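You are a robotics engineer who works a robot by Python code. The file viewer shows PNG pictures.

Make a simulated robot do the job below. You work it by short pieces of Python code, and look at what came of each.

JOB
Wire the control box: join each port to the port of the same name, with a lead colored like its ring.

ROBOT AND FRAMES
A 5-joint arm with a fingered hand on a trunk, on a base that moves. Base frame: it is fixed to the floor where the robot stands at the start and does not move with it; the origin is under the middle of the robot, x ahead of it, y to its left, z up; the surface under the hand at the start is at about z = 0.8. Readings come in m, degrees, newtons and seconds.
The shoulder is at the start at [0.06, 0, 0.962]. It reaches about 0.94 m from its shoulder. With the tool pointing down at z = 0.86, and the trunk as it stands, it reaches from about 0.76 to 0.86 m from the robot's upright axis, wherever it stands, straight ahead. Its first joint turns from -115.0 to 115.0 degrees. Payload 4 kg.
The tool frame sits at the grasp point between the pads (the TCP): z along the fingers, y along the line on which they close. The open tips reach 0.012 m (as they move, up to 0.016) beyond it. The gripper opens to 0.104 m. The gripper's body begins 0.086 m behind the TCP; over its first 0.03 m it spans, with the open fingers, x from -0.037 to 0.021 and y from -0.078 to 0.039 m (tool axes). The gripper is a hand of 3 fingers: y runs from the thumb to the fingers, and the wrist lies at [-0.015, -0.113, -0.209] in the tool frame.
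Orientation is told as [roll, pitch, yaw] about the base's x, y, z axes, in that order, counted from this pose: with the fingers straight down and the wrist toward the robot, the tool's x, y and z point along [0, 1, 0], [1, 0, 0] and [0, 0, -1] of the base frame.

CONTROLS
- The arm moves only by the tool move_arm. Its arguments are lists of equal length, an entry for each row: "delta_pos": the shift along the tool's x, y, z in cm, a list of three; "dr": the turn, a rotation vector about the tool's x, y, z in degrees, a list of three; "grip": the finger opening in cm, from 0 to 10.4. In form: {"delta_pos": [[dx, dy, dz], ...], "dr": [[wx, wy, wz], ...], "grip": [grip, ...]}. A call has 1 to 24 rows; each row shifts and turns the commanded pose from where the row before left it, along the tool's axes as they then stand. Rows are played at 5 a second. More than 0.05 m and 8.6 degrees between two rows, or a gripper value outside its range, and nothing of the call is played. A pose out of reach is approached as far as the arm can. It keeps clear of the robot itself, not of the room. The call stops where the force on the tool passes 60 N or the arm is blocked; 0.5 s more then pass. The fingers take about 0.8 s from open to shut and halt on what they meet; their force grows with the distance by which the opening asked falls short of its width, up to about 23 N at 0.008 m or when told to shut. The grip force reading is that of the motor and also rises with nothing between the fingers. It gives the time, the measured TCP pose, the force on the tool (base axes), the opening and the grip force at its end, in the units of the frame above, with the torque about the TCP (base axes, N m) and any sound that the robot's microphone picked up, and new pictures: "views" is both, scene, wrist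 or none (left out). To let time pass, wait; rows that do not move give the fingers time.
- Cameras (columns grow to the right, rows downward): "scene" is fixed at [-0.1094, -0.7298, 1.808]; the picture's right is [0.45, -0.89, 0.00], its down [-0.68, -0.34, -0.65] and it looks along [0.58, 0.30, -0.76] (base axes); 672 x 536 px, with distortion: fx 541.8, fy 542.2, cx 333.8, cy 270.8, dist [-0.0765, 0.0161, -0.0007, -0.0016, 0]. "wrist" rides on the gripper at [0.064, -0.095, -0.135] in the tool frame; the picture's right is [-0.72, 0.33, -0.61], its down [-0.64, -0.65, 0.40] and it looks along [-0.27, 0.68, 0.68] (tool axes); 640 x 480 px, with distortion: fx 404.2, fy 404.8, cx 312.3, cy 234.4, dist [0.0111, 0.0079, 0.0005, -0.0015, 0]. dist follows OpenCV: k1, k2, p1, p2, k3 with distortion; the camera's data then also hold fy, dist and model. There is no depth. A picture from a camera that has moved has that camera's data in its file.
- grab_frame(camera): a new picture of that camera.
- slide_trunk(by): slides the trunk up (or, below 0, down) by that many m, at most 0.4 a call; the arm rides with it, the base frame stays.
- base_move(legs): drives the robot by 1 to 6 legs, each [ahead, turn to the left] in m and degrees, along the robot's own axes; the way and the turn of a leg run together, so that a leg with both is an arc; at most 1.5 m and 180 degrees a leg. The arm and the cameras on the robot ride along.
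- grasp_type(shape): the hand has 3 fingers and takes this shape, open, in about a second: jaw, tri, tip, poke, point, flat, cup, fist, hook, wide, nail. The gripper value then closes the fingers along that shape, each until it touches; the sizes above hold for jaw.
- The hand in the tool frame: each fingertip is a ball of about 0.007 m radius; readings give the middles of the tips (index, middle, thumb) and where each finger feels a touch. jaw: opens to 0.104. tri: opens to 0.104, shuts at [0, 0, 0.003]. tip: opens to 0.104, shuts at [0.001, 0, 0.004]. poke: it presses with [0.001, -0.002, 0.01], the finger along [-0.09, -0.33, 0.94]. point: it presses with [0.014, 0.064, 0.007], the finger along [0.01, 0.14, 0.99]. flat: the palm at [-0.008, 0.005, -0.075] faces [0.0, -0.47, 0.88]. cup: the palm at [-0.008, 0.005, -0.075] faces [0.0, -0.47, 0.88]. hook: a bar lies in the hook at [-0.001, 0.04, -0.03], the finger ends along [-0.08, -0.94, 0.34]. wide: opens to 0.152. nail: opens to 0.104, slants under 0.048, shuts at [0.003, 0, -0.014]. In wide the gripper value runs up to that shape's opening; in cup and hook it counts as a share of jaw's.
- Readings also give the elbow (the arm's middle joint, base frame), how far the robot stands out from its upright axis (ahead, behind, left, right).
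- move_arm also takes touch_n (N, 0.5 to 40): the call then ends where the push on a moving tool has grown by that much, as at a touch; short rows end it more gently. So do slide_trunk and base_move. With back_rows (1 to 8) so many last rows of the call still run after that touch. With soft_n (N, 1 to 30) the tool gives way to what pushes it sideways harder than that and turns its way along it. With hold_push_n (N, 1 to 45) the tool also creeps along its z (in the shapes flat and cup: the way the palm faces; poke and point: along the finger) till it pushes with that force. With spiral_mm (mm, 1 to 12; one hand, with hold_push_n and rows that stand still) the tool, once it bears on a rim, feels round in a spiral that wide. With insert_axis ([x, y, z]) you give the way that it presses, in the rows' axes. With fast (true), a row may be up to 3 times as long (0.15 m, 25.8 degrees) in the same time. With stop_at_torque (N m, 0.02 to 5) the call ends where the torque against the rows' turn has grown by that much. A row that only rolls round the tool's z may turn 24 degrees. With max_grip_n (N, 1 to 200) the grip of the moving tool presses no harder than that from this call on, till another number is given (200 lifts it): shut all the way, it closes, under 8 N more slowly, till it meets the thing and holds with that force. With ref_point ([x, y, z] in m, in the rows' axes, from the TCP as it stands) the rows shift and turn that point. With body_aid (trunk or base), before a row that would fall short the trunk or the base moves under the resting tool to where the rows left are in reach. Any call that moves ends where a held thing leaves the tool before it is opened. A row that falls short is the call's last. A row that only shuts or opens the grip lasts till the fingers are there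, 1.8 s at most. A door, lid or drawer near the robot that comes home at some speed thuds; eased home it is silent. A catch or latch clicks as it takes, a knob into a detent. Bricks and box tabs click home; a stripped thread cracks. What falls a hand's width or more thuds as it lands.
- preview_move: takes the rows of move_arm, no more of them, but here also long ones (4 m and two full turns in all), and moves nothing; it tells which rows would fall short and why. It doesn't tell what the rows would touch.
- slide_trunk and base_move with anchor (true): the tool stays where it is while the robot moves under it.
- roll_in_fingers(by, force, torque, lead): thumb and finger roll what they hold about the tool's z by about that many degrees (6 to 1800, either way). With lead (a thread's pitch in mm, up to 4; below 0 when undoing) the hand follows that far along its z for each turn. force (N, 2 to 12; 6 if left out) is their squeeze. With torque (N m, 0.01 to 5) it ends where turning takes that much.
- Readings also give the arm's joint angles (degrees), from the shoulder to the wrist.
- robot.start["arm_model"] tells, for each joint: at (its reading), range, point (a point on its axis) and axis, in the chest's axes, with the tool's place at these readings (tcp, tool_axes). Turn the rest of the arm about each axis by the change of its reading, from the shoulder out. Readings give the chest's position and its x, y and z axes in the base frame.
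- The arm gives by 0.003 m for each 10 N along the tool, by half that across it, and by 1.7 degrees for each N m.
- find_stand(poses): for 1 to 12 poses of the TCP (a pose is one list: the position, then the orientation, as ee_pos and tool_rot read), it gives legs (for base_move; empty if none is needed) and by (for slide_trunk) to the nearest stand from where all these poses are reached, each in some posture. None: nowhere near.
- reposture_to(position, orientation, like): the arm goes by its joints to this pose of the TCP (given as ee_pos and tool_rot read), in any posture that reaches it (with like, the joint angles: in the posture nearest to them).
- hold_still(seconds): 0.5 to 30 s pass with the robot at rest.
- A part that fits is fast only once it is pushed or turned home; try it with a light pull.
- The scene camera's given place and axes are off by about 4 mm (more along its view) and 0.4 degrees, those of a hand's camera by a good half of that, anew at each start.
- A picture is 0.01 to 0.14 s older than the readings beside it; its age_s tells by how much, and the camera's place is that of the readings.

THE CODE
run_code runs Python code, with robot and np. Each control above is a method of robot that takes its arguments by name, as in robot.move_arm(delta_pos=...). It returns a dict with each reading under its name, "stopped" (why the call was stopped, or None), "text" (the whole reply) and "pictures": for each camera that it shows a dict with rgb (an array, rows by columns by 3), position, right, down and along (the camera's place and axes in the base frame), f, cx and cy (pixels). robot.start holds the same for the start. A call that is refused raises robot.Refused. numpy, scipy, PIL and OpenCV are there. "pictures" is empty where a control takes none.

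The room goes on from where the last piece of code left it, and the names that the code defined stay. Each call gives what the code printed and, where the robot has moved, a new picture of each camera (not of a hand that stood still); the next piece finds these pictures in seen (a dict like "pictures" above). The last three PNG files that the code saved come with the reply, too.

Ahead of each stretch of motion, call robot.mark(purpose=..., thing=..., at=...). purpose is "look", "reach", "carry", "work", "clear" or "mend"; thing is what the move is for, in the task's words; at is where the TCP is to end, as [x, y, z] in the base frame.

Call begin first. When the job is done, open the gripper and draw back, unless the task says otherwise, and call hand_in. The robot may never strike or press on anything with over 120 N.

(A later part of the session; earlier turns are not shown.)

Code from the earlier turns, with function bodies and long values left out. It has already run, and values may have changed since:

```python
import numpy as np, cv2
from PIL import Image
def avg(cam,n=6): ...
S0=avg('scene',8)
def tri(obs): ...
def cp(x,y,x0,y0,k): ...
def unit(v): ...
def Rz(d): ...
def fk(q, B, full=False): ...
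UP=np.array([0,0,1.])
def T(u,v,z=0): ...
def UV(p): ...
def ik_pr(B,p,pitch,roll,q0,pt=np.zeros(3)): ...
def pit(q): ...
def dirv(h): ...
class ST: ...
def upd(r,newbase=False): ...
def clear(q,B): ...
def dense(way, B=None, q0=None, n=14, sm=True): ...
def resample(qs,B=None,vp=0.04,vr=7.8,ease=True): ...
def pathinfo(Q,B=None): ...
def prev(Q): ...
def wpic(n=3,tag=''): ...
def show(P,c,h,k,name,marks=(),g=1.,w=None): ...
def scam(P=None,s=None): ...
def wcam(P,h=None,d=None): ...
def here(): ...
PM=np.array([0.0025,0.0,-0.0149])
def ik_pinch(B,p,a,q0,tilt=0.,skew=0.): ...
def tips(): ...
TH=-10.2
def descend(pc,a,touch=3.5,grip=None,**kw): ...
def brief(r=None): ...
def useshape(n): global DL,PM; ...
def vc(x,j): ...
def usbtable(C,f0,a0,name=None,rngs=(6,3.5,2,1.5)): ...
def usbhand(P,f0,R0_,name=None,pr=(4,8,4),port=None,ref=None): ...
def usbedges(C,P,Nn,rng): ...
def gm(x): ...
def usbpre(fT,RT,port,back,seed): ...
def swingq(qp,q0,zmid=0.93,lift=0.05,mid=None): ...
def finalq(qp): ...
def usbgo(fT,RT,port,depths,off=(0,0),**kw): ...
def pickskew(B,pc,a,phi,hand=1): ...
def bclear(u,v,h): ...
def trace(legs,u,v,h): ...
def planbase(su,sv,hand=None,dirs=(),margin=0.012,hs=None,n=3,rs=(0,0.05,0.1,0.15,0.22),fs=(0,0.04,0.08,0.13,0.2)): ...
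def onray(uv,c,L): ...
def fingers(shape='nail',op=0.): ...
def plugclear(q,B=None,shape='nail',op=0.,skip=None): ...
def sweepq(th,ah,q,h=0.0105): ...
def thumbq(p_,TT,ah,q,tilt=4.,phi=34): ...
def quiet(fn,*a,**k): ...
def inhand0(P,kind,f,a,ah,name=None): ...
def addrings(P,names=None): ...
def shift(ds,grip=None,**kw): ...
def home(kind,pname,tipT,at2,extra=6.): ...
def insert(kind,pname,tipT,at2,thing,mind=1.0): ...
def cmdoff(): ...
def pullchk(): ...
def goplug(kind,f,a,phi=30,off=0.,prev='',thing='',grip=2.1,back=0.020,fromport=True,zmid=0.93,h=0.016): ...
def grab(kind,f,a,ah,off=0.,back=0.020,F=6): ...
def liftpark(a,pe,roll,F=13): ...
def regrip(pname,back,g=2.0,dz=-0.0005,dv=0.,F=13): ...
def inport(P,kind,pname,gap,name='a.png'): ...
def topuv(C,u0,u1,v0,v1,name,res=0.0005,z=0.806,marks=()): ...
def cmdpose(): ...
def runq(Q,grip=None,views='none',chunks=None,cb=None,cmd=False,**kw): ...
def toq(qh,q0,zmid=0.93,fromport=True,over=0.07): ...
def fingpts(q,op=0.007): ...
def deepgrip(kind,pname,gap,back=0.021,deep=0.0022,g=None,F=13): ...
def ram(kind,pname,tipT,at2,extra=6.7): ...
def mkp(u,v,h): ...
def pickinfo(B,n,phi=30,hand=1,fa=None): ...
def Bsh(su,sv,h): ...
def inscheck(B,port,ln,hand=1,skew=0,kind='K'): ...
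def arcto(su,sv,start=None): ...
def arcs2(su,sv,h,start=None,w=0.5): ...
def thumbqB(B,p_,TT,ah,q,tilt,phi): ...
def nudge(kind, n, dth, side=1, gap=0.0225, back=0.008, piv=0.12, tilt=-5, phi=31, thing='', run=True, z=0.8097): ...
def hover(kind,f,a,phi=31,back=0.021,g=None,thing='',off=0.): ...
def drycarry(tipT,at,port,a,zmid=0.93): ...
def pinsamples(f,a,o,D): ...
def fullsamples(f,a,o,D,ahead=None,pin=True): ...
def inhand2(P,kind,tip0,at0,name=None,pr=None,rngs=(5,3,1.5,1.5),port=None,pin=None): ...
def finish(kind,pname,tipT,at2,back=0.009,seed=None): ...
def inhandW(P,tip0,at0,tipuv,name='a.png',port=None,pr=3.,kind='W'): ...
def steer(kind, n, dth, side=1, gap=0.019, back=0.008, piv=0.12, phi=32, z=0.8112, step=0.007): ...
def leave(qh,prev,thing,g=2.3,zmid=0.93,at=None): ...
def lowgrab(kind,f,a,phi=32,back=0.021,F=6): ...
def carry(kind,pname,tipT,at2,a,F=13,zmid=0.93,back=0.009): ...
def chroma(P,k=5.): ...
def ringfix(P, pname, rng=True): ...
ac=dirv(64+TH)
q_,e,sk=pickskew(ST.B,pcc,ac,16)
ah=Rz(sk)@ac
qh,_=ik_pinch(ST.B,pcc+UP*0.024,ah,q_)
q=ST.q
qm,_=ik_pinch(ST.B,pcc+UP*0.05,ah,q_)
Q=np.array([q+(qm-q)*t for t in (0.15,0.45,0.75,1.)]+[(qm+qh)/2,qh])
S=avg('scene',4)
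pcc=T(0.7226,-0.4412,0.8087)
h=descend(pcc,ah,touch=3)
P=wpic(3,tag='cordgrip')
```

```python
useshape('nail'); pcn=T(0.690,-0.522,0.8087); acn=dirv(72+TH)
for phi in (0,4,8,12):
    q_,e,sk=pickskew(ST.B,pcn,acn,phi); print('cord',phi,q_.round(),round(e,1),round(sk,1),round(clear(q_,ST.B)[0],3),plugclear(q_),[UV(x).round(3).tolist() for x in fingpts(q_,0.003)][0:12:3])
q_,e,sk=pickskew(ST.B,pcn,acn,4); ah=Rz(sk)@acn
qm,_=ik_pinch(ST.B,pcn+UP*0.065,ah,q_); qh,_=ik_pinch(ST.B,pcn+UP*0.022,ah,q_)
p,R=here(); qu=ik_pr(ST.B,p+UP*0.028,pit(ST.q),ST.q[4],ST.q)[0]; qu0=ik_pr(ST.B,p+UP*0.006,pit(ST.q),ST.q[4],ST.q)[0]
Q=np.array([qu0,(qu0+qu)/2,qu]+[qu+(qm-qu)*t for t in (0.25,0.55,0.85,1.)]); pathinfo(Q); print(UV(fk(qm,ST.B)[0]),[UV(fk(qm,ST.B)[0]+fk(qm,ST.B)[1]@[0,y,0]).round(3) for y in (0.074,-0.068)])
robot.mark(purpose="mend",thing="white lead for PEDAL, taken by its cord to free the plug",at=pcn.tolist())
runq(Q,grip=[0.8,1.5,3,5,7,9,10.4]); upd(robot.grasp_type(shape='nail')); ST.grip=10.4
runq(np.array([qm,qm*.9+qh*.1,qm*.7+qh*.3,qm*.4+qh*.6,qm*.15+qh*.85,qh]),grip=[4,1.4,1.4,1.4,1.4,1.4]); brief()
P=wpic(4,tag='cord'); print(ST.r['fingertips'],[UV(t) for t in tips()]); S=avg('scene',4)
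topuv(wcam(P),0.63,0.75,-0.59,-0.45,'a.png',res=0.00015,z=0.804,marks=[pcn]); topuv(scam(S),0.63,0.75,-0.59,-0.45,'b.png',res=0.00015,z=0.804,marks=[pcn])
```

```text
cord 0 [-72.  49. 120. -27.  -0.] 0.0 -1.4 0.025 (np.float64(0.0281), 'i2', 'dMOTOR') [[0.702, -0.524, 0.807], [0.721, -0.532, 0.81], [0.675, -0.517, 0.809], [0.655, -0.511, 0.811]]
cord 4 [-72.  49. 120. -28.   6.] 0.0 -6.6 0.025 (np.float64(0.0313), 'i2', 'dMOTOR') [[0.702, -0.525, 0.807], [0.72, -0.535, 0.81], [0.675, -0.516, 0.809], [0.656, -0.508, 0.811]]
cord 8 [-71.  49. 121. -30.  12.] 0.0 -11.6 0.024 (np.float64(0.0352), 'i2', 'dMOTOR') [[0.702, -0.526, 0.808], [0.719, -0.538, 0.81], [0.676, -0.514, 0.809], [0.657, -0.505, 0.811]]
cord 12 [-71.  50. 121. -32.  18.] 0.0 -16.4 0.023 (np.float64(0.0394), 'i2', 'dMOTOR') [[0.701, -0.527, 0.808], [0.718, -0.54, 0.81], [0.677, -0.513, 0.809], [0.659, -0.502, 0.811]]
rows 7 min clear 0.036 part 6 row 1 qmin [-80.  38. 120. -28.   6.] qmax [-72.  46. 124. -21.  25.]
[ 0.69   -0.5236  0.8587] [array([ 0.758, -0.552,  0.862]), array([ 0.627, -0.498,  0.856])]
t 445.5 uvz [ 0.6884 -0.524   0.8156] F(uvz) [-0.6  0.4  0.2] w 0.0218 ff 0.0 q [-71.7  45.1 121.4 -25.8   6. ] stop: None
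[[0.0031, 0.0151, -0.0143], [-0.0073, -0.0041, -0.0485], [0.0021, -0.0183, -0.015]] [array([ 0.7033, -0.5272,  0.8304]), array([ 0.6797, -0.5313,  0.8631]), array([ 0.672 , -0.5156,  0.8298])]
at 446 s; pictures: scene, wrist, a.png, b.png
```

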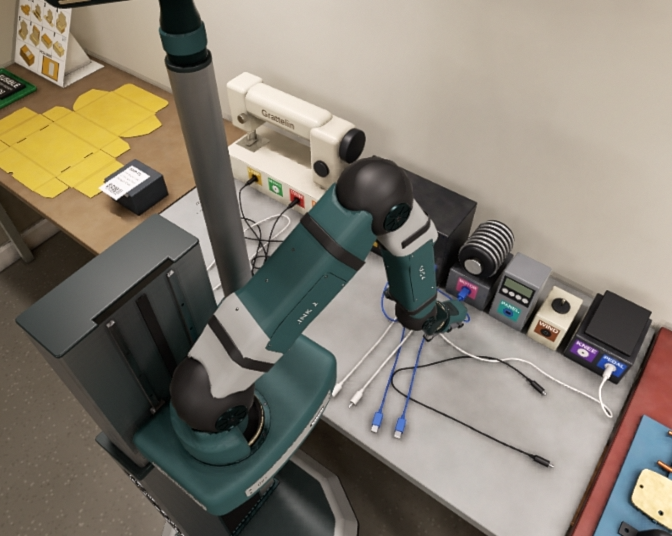

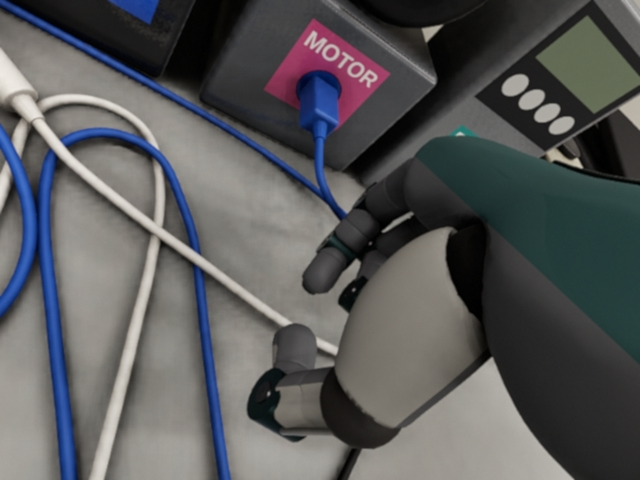

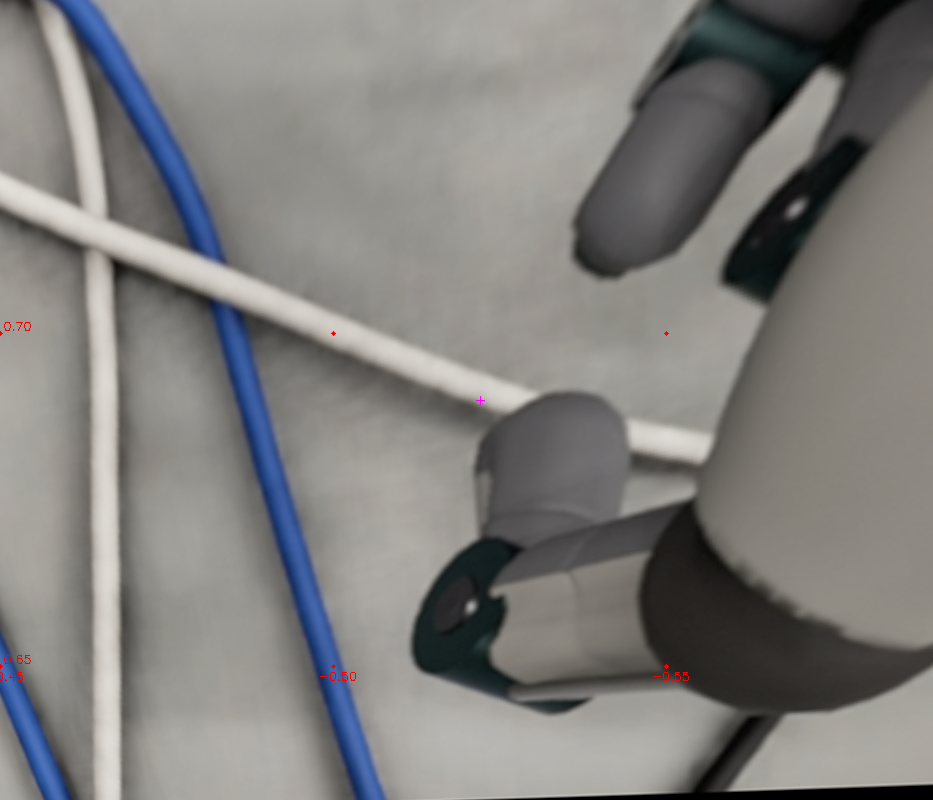

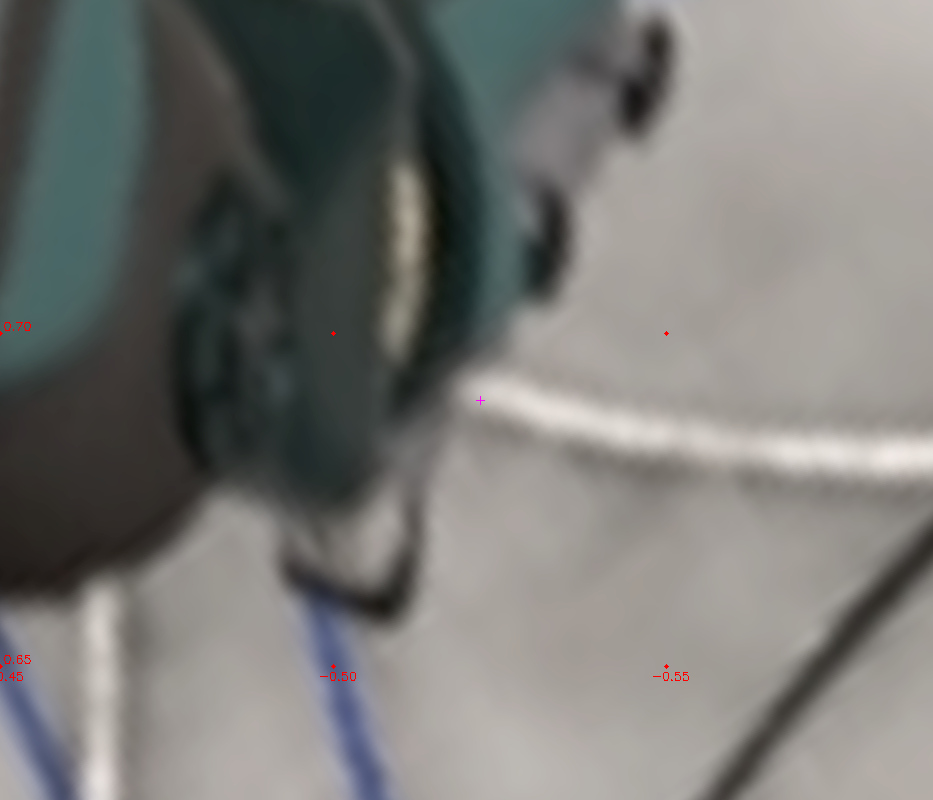

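```python
pcn=T(0.6913,-0.524,0.8087); q_,e,sk=pickskew(ST.B,pcn,acn,2); ah=Rz(sk)@acn
h=descend(pcn,ah,touch=3.5)
if h<0.003:
    p,R=here(); dn=(R.T@-UP).tolist()
    r=upd(robot.move_arm(delta_pos=[[0,0,0]]*4,dr=[[0,0,0]]*4,grip=[0]*4,max_grip_n=6,hold_push_n=3.5,insert_axis=dn)); ST.grip=0; brief(); print(ST.r['fingertips'])
P=wpic(3,tag='cordgrip'); show(P,(295,305),60,6,'a.png',w=90,g=.8);
```

```text
t 448.9 uvz [ 0.691  -0.5275  0.7938] F(uvz) [-0.  -1.1  0.6] w 0.0151 ff 0.0 q [-71.7  49.  119.1 -27.3   3.2] stop: stopped in row 13: the force on the tool changed by as much as was asked
   | touch: [-, -, [0.0008, -0.0165, -0.0068]]
tips-pc mm [[13.0, -8.5, 0.0], [-13.1, 6.9, -0.7]] lean 2.1
t 451.2 uvz [ 0.6918 -0.526   0.7921] F(uvz) [-1.2 -0.   3. ] w 0.0002 ff 5.7 q [-71.8  49.2 119.  -27.4   3.3] stop: None
   | meanF(uvz) [-0.3 -0.6  3. ]
   | touch: [[0.0063, 0.0052, -0.0074], -, [0.0025, -0.0104, -0.0082]]
[[0.0038, 0.0026, -0.014], [-0.0085, -0.0046, -0.0571], [0.0033, -0.0109, -0.0166]]
a.png origin 205 245 k 6
at 451 s; pictures: scene, wrist, a.png
```

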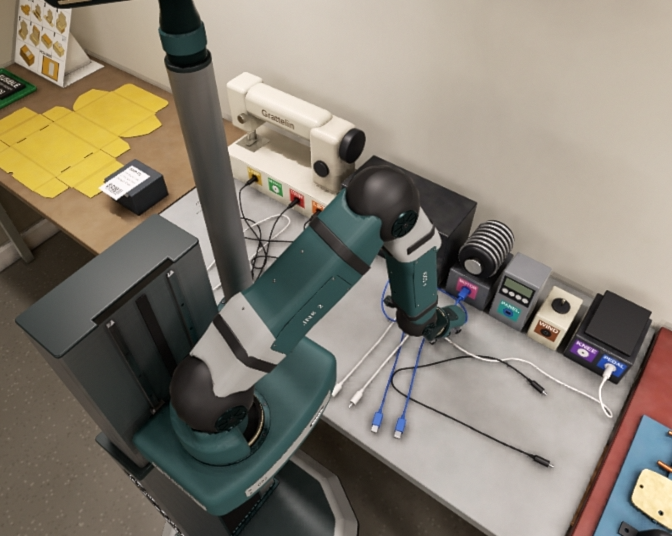

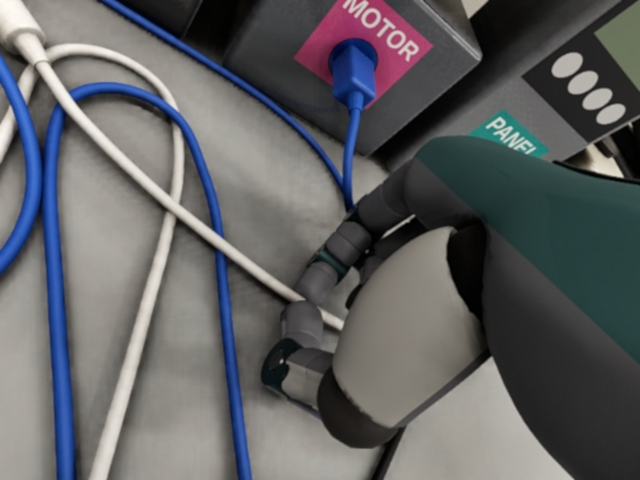

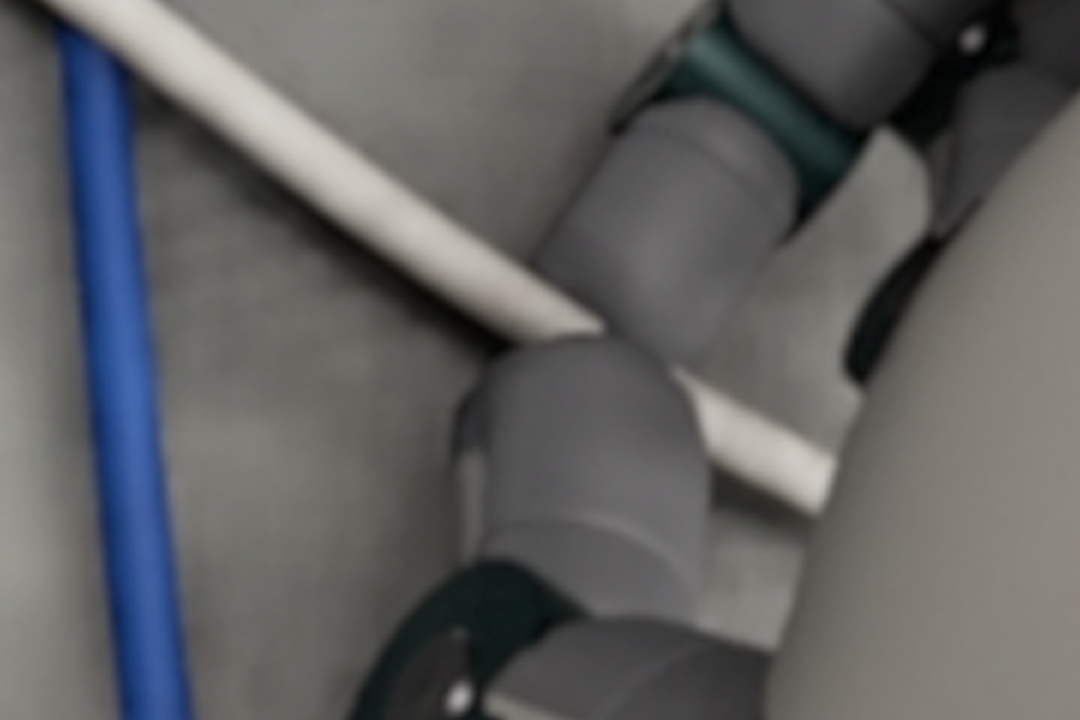

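```python
p,R=here(); Q=np.array([ik_pr(ST.B,p+UP*h,pit(ST.q),ST.q[4],ST.q)[0] for h in (0.004,0.011,0.019,0.024)])
runq(Q,cmd=True); brief(); P=wpic(3,tag='cordlift'); show(P,(295,305),60,6,'a.png',w=90,g=.8);
```

```text
t 452.5 uvz [ 0.692  -0.5245  0.815 ] F(uvz) [ 0.5 -0.7 -0.2] w 0.0002 ff 5.7 q [-71.9  45.2 120.8 -25.3   3. ] stop: None
a.png origin 205 245 k 6
at 452 s; pictures: scene, wrist, a.png
```

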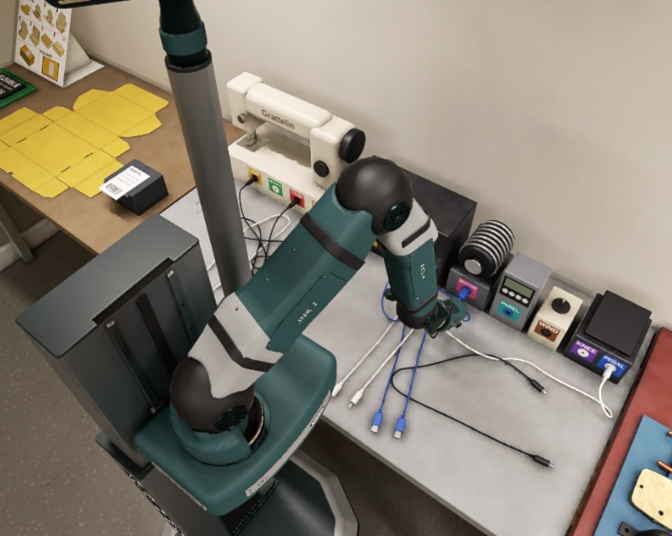

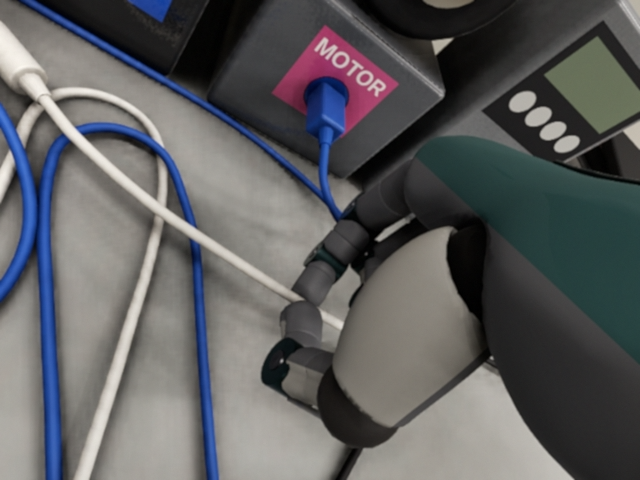

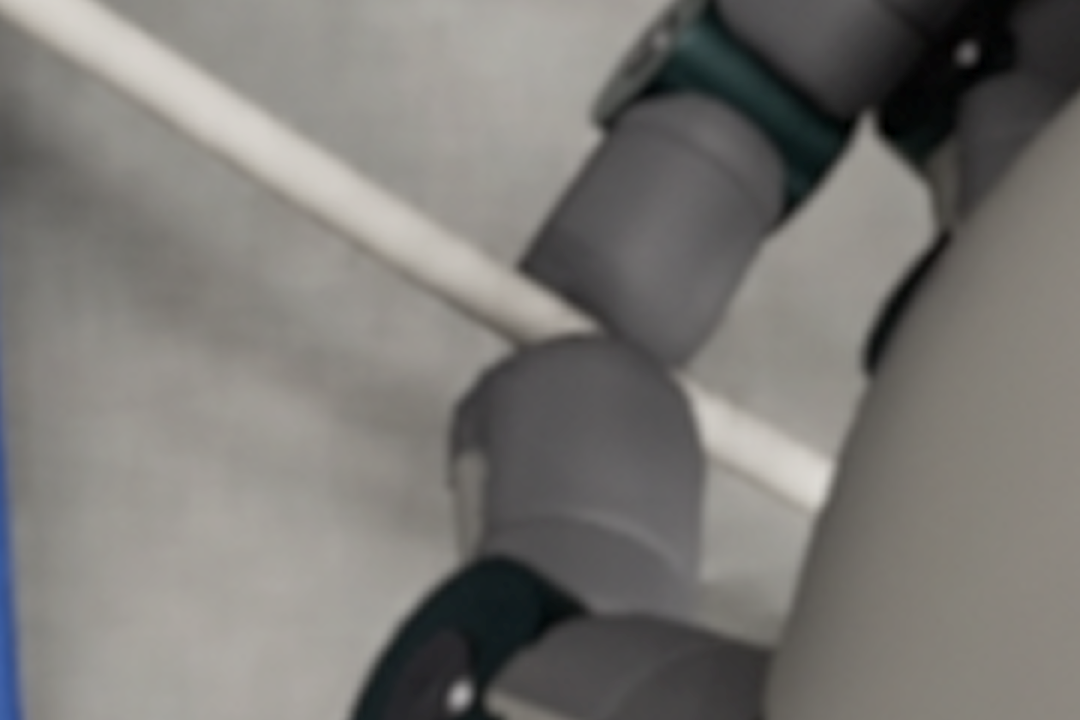

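```python
def wayq(u,v,z,phi,hdg):
    pc=T(u,v,z); q_,e,sk=pickskew(ST.B,pc,dirv(hdg+TH),phi); return q_
W=[wayq(0.712,-0.47,0.862,8,66),wayq(0.722,-0.425,0.885,14,62),wayq(0.66,-0.375,0.895,22,64),wayq(0.612,-0.335,0.872,27,66)]
Q=resample(dense([(fk(q,ST.B)[0],pit(q),q[4]) for q in W]),vp=0.018); pathinfo(Q); print(min(plugclear(q)[0] for q in Q))
robot.mark(purpose="mend",thing="white lead's second plug for PEDAL, moved to a clear spot",at=fk(Q[-1],ST.B)[0].tolist())
runq(Q); brief(); P=wpic(3,tag='hang'); show(P,(275,305),80,4,'a.png',w=120,g=.8);
```

```text
rows 16 min clear 0.037 part 6 row 5 qmin [-93.  34. 121. -50.   4.] qmax [-73.  44. 145. -23.  38.]
0.0211
t 456.2 uvz [ 0.613  -0.3329  0.8584] F(uvz) [  4.5 -15.2  -1. ] w 0.0002 ff 5.8 q [-92.6  37.5 145.  -49.4  38.3] stop: None
a.png origin 155 225 k 4
at 458 s; pictures: scene, wrist, a.png
```

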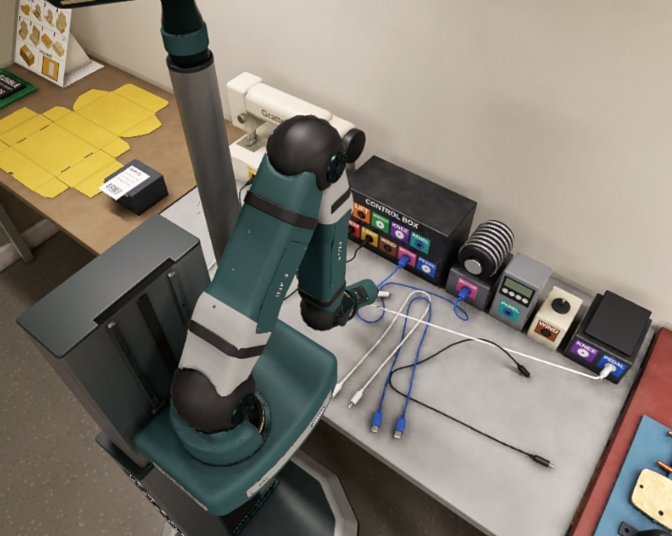

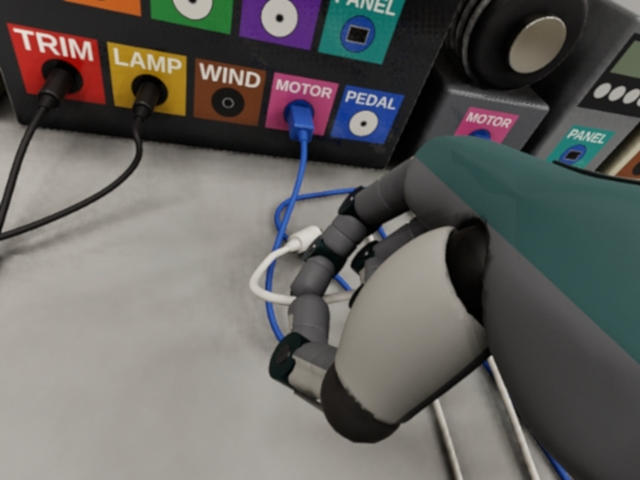

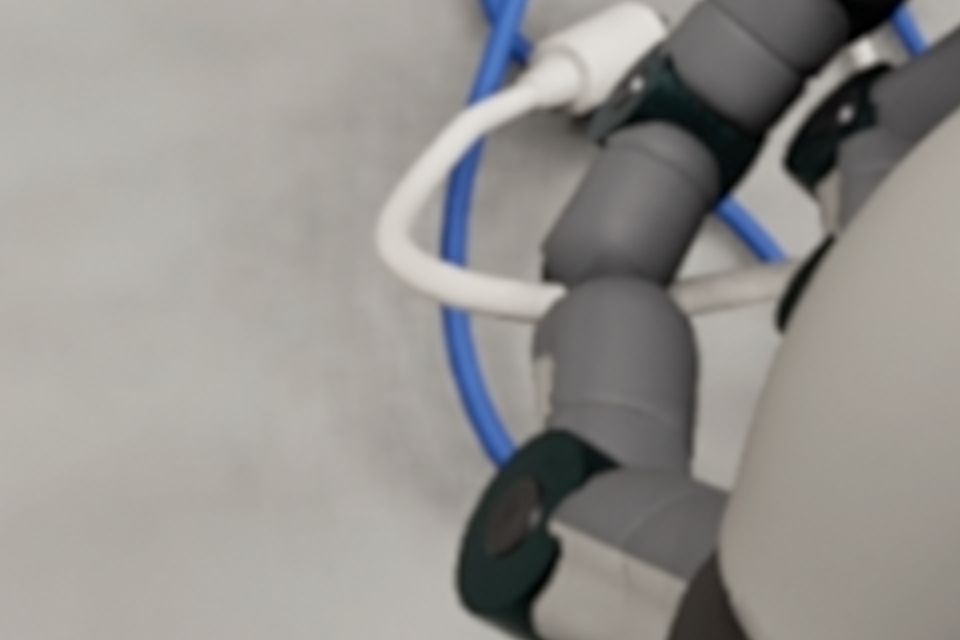

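```python
p,R=here(); d=unit(T(0.765,-0.857,0.8455)-p); d[2]=0
Q=np.array([ik_pr(ST.B,p+d*s_+UP*s_*0.6,pit(ST.q),ST.q[4],ST.q)[0] for s_ in (0.006,0.018,0.032,0.04)])
runq(Q); brief(); P=wpic(3,tag='hang'); S=avg('scene',4)
a_=show(S0,(600,345),60,4,None,w=70); b_=show(S,(600,345),60,4,None,w=70); Image.fromarray(np.hstack([a_,b_])).save('b.png')
topuv(scam(S),0.40,0.84,-0.92,-0.25,'a.png',res=0.0005,z=0.805)
```

```text
t 461.9 uvz [ 0.6248 -0.3695  0.8816] F(uvz) [-0.1  0.5 -0.2] w 0.0002 ff 6.3 q [-87.4  32.7 145.1 -45.   38.3] stop: None
at 462 s; pictures: scene, wrist, b.png, a.png
```

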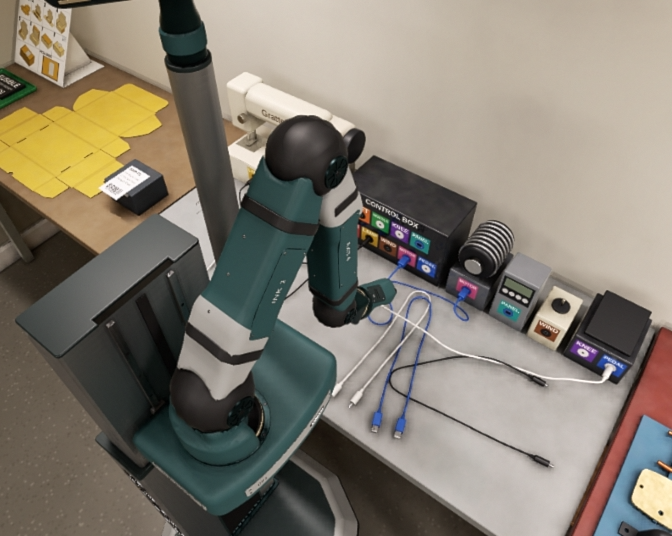

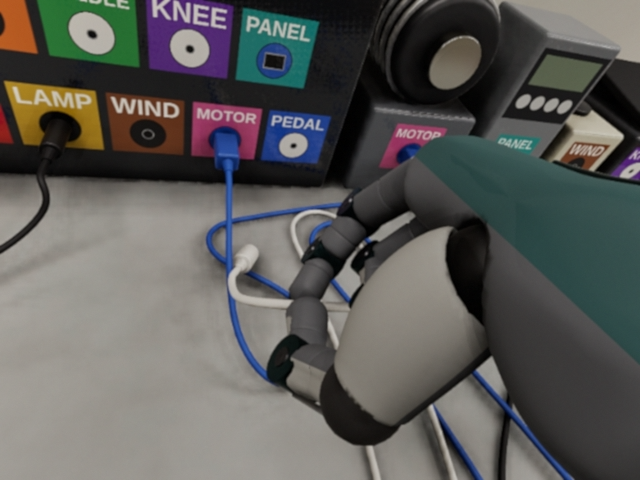

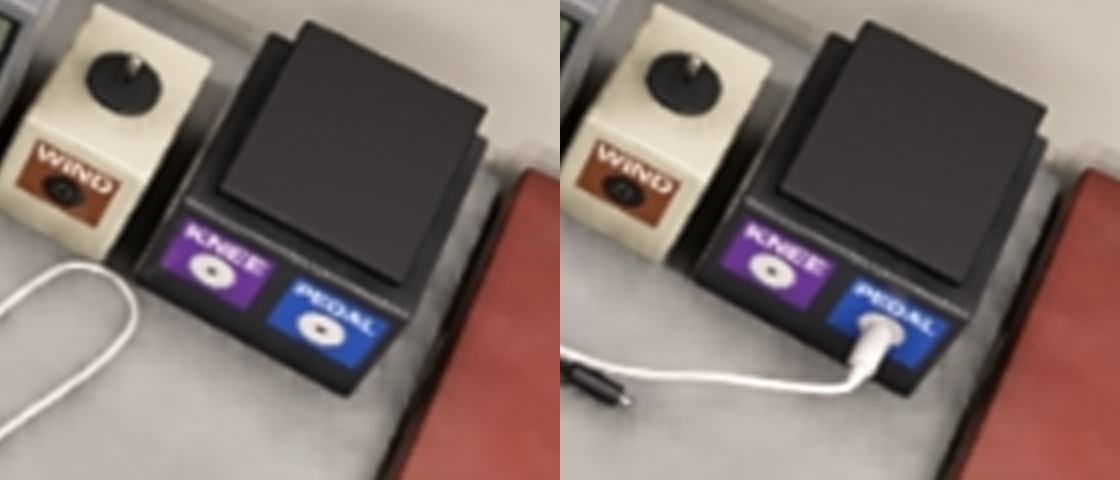

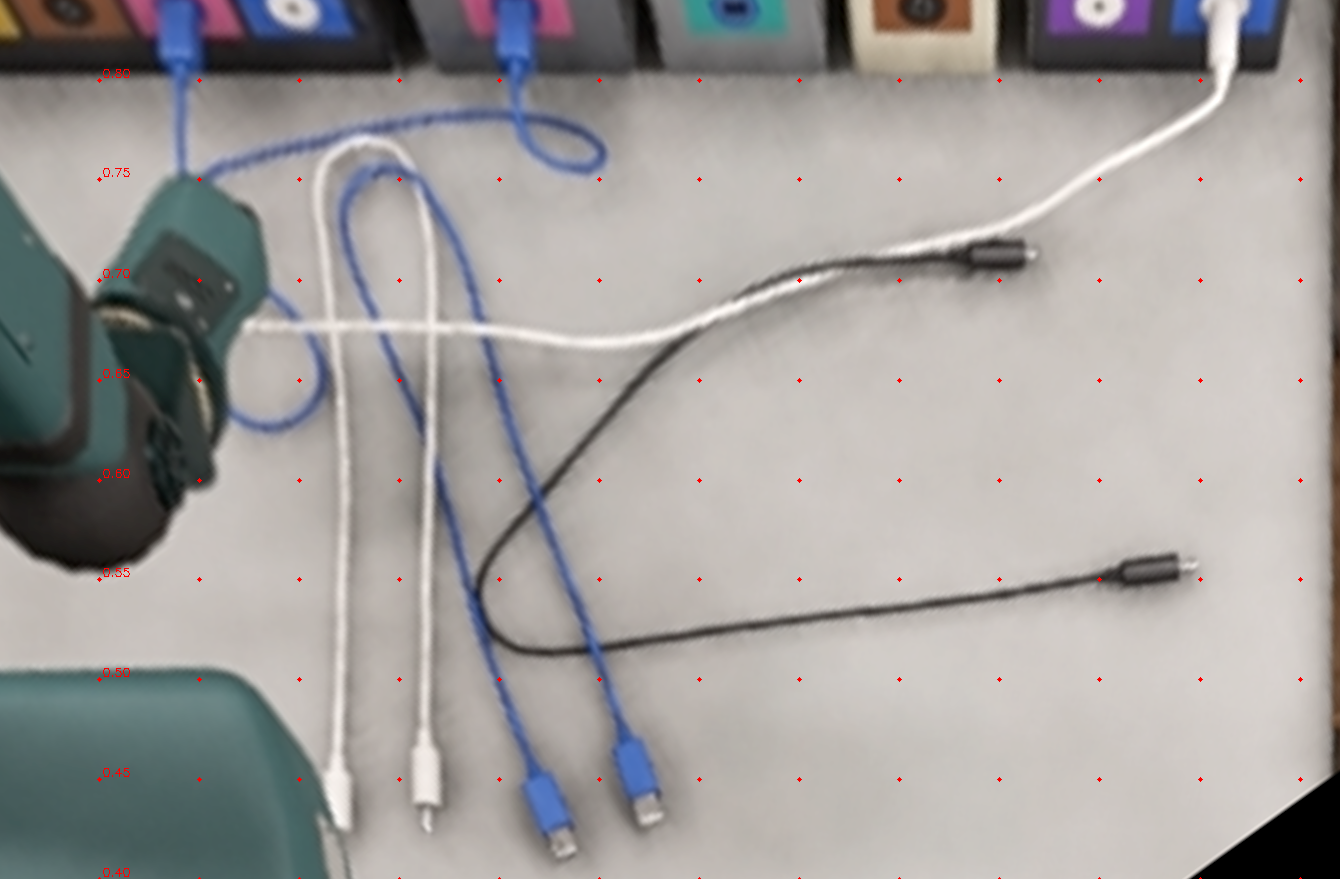

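```python
anc=T(0.757,-0.857,0.8455)
W=[wayq(0.63,-0.39,0.945,12,70),wayq(0.615,-0.398,0.99,0,85),wayq(0.565,-0.405,0.992,-4,92)]
Q=resample(dense([(fk(q,ST.B)[0],pit(q),q[4]) for q in W]),vp=0.016); pathinfo(Q); print([round(float(np.linalg.norm(fk(q,ST.B)[0]+fk(q,ST.B)[1]@PM-anc)),3) for q in Q], np.linalg.norm(T(0.613,-0.333,0.872)-anc)); prev(Q)
robot.mark(purpose="mend",thing="white lead's second plug for PEDAL, moved to a clear spot",at=fk(Q[-1],ST.B)[0].tolist())
runq(Q); brief(); P=wpic(3,tag='hang'); S=avg('scene',3); show(S,(370,320),70,6,'a.png',w=90,g=.8);
```

```text
rows 11 min clear 0.114 part 6 row 0 qmin [-87.   3. 142. -41.  -7.] qmax [-85.  30. 147.  -5.  35.]
[0.503, 0.5, 0.497, 0.496, 0.496, 0.498, 0.501, 0.504, 0.507, 0.51, 0.511] 0.5440719162022609
every row is in reach
fingertips at the last pose, as now bent (base frame): [[0.493, -0.499, 0.991], [0.485, -0.508, 1.038], [0.48, -0.5, 0.996]]
t 464.6 uvz [ 0.5683 -0.409   0.9785] F(uvz) [ 0.5 -0.8 -0.7] w 0.0002 ff 6.4 q [-84.4   2.9 146.6  -4.6  -7.8] stop: None
a.png origin 280 250 k 6
at 465 s; pictures: scene, wrist, a.png
```

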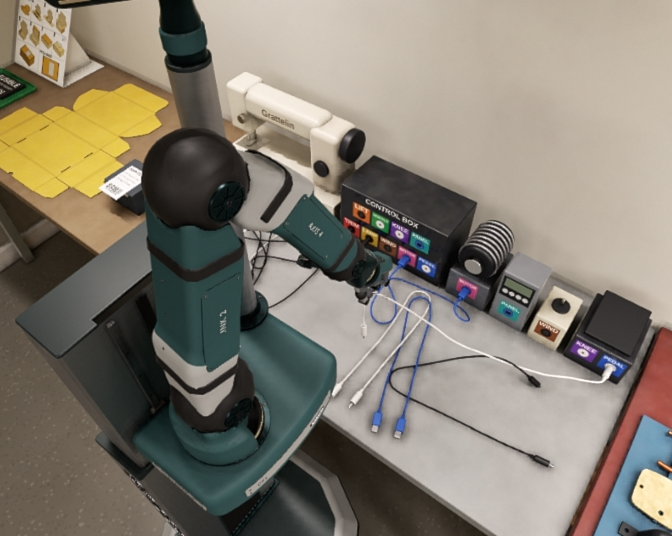

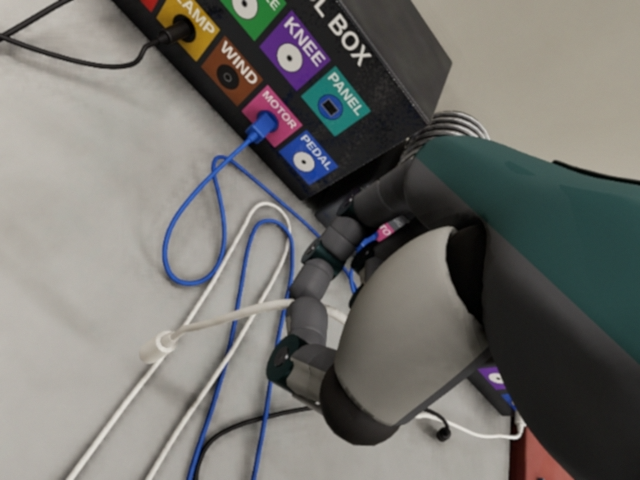

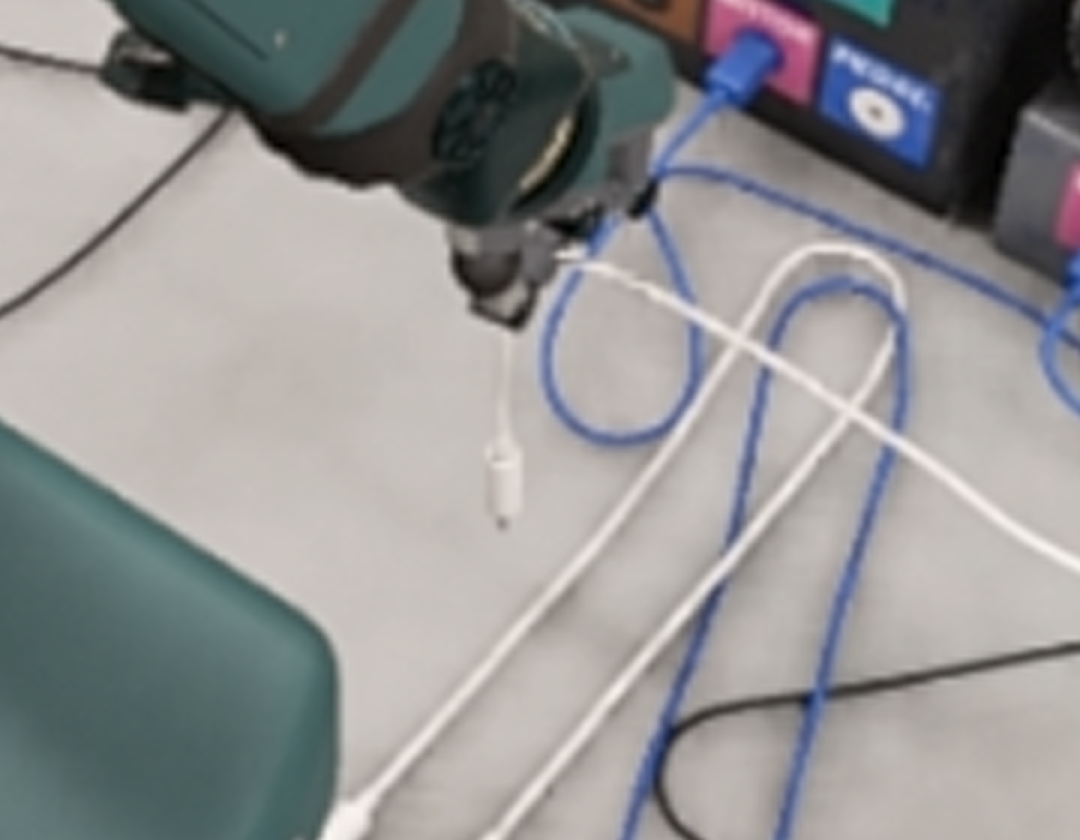

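```python
show(P,(160,345),35,10,'a.png',w=45,g=.9)
for uvs,uvw in (((504,512),(148,355)),((503,452),(166,342))):
    print(UV(tri([(scam(S),cp(*uvs,280,250,6)),(wcam(P),np.array(uvw,float))])[0]), tri([(scam(S),cp(*uvs,280,250,6)),(wcam(P),np.array(uvw,float))])[1:])
print(UV(here()[0]+here()[1]@PM))
```

```text
a.png origin 115 310 k 10
[ 0.5615 -0.4018  0.8463] ([array([-0.,  0.]), array([ 0.2, -0.1])],)
[ 0.5633 -0.3982  0.8781] ([array([-0.1,  0.1]), array([ 0.6, -0.4])],)
[ 0.5684 -0.4059  0.9932]
at 465 s; pictures: a.png
```

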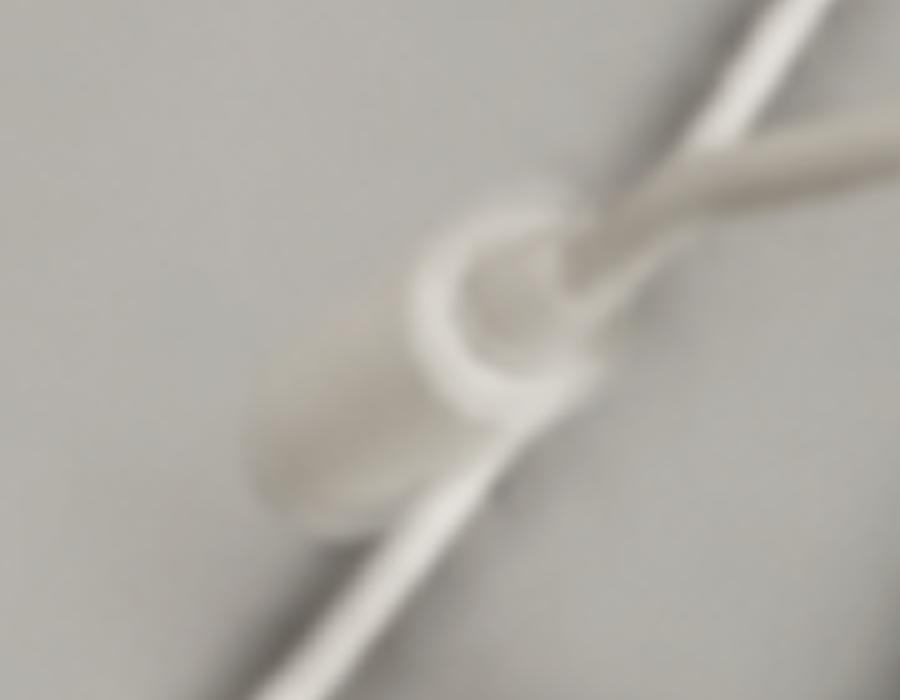

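```python
L0=T(0.587,-0.364,0); bd=-dirv(72+TH)
def wq(p,phi=-4,hdg=92):
    return pickskew(ST.B,p,dirv(hdg+TH),phi)[0]
pts=[T(0.572,-0.398,0.991),T(0.578,-0.385,0.987),T(0.584,-0.372,0.980),L0+UP*0.972,L0+UP*0.964,L0+UP*0.958]
Q=np.array([wq(p_) for p_ in pts]); print([round(float(np.linalg.norm(p_-anc)),3) for p_ in pts],Q[-1].round())
runq(Q,touch_n=2); brief()
P=wpic(2,tag='hang'); S=avg('scene',2); show(S,(360,320),50,8,'a.png',w=65,g=.8);
```

```text
[0.516, 0.524, 0.532, 0.537, 0.535, 0.533] [-91.  12. 147. -18.  -6.]
t 465.6 uvz [ 0.5685 -0.4089  0.9784] F(uvz) [-0.4 -0.4 -0.6] w 0.0002 ff 5.9 q [-84.4   3.  146.6  -4.6  -7.8] stop: None
   | out of reach, approached as far as the arm can: row 1 (row 1: joint 3 at its end (1 is at the shoulder); short by 0.009 m and 2.0 degrees)
a.png origin 295 270 k 8
at 466 s; pictures: scene, wrist, a.png
```

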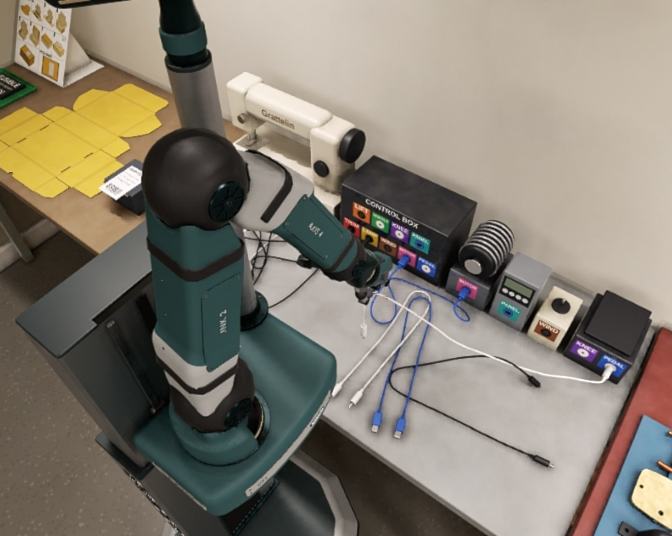

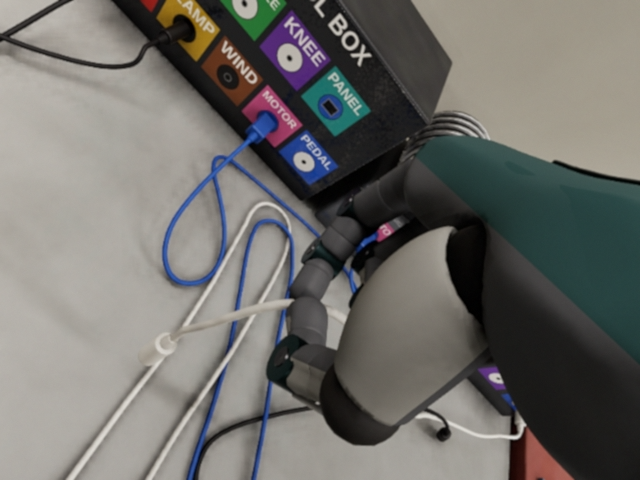

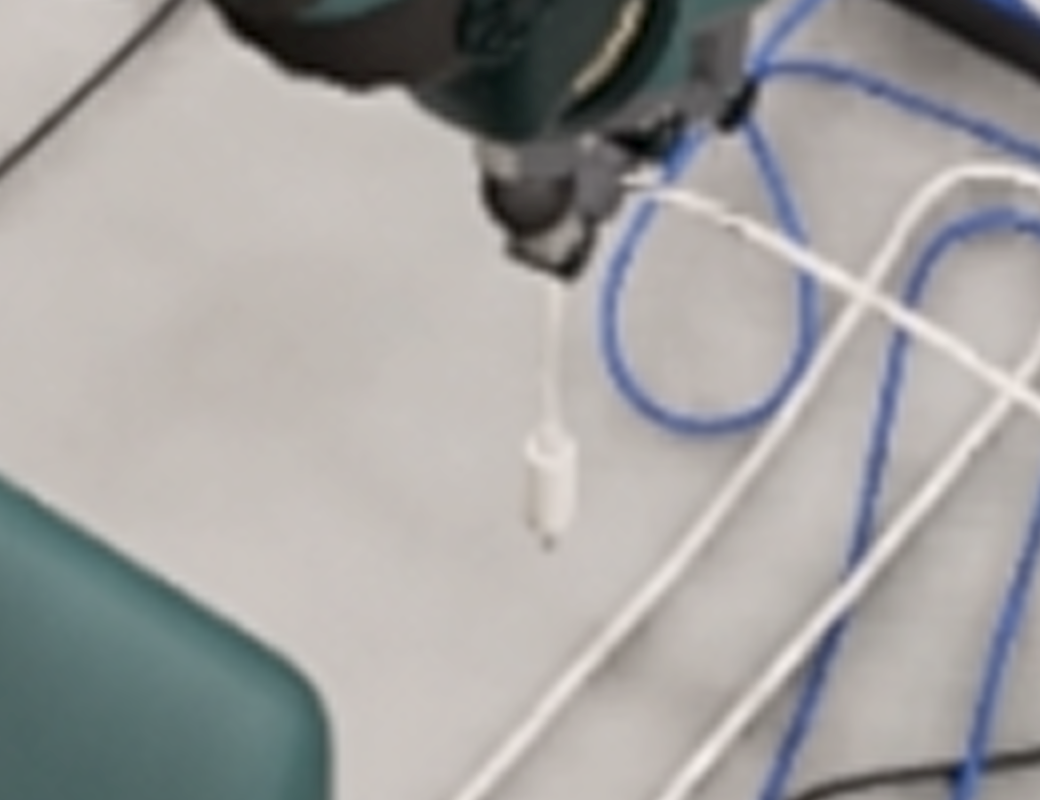

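```python
print(pit(ST.q))
Q=[];q=ST.q
for p_,pt in zip(pts,(149,152,154,155,155,155)):
    q,e=ik_pr(ST.B,p_,pt,-6,q,PM); Q.append(q)
Q=np.array(Q); print(Q.round())
if Q[:,2].max()<145.8:
    runq(Q,touch_n=2,cmd=True); brief()
    P=wpic(2,tag='hang'); S=avg('scene',2); show(S,(360,320),50,8,'a.png',w=65,g=.8)
```

```text
145.0
[[-86.   4. 144.   1.  -6.]
 [-88.   6. 141.   5.  -6.]
 [-90.   9. 138.   7.  -6.]
 [-91.  11. 137.   7.  -6.]
 [-91.  12. 137.   5.  -6.]
 [-91.  13. 137.   4.  -6.]]
t 467.9 uvz [ 0.5824 -0.3788  0.967 ] F(uvz) [ 1.7 -1.4 -1.4] w 0.0002 ff 6.1 q [-89.1   8.7 138.4   6.5  -6.1] stop: stopped in row 4: the force on the tool changed by as much as was asked
a.png origin 295 270 k 8
at 468 s; pictures: scene, wrist, a.png
```

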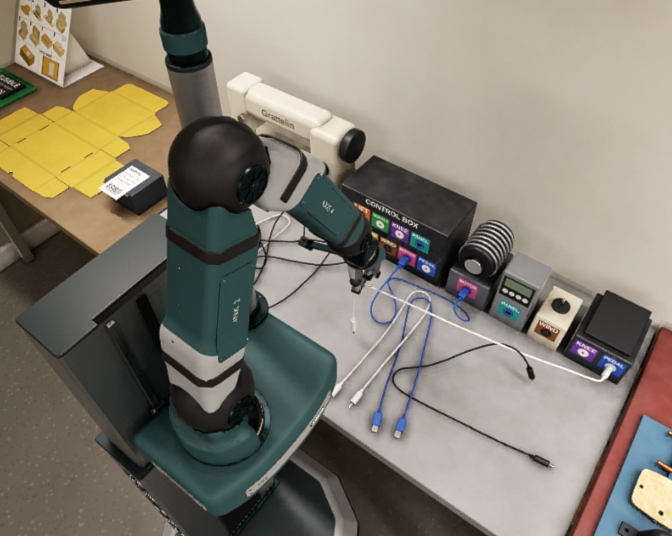

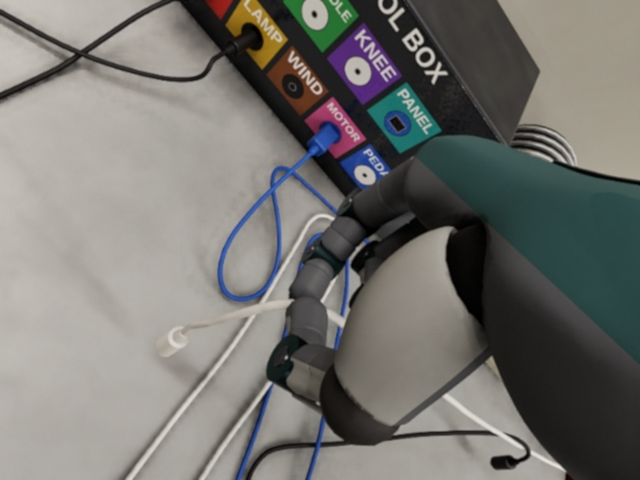

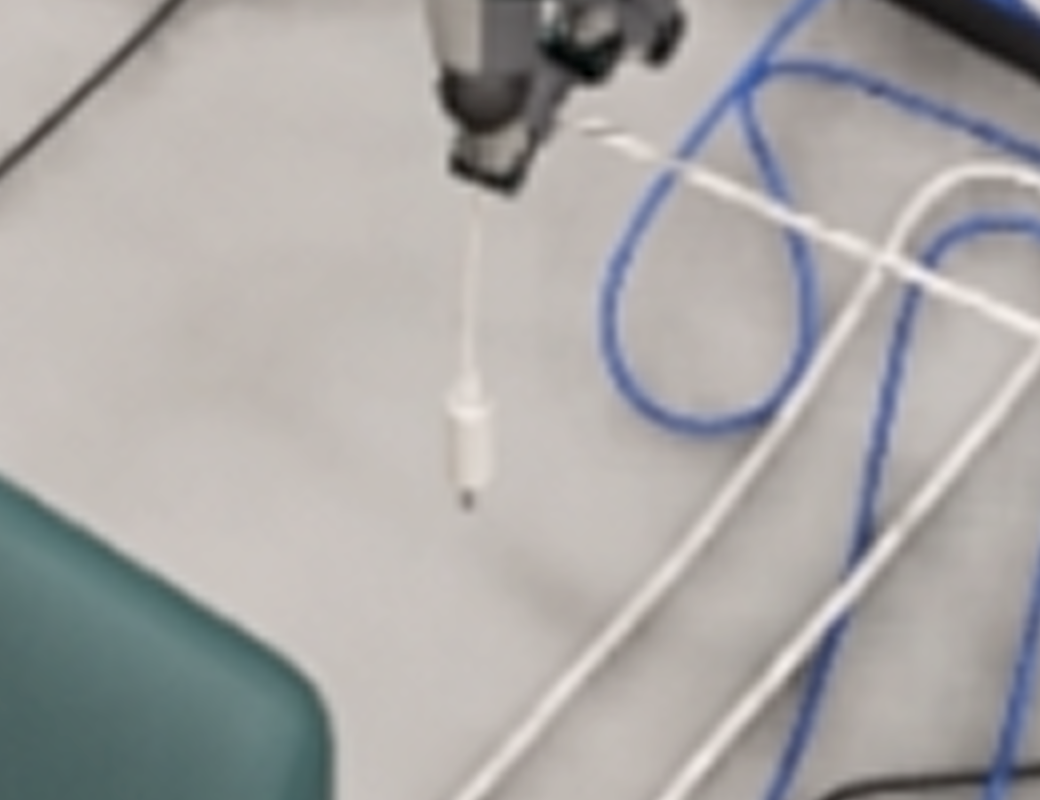

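```python
p,R=here(); pm=p+R@PM; print(UV(pm)); L0=T(0.586,-0.372,0)
pts=[T(0.584,-0.375,0.974),L0+UP*0.964,L0+UP*0.957]+[L0+bd*s_+UP*(0.8005+h) for s_,h in ((0.006,0.151),(0.016,0.145),(0.032,0.136),(0.05,0.125),(0.068,0.111),(0.086,0.095),(0.103,0.077),(0.118,0.058),(0.13,0.042),(0.137,0.032),(0.139,0.028))]
Q=[];q=ST.q
for i,p_ in enumerate(pts):
    q,e=ik_pr(ST.B,p_,155-0.6*i,-6+0.9*i,q,PM); Q.append(q)
Q=np.array(Q); pathinfo(Q)
runq(Q); brief(); P=wpic(3,tag='laid'); S=avg('scene',3); topuv(scam(S),0.42,0.80,-0.80,-0.25,'a.png',res=0.0005,z=0.806)
```

```text
[ 0.5843 -0.375   0.9815]
rows 14 min clear 0.040 part 6 row 13 qmin [-90.  10. 138. -35.  -6.] qmax [-68.  38. 145.   7.   6.]
t 471.1 uvz [ 0.5424 -0.5019  0.8153] F(uvz) [-0.5  0.8  0.4] w 0.0002 ff 6.5 q [-68.1  37.5 143.8 -33.3   5. ] stop: None
at 471 s; pictures: scene, wrist, a.png
```

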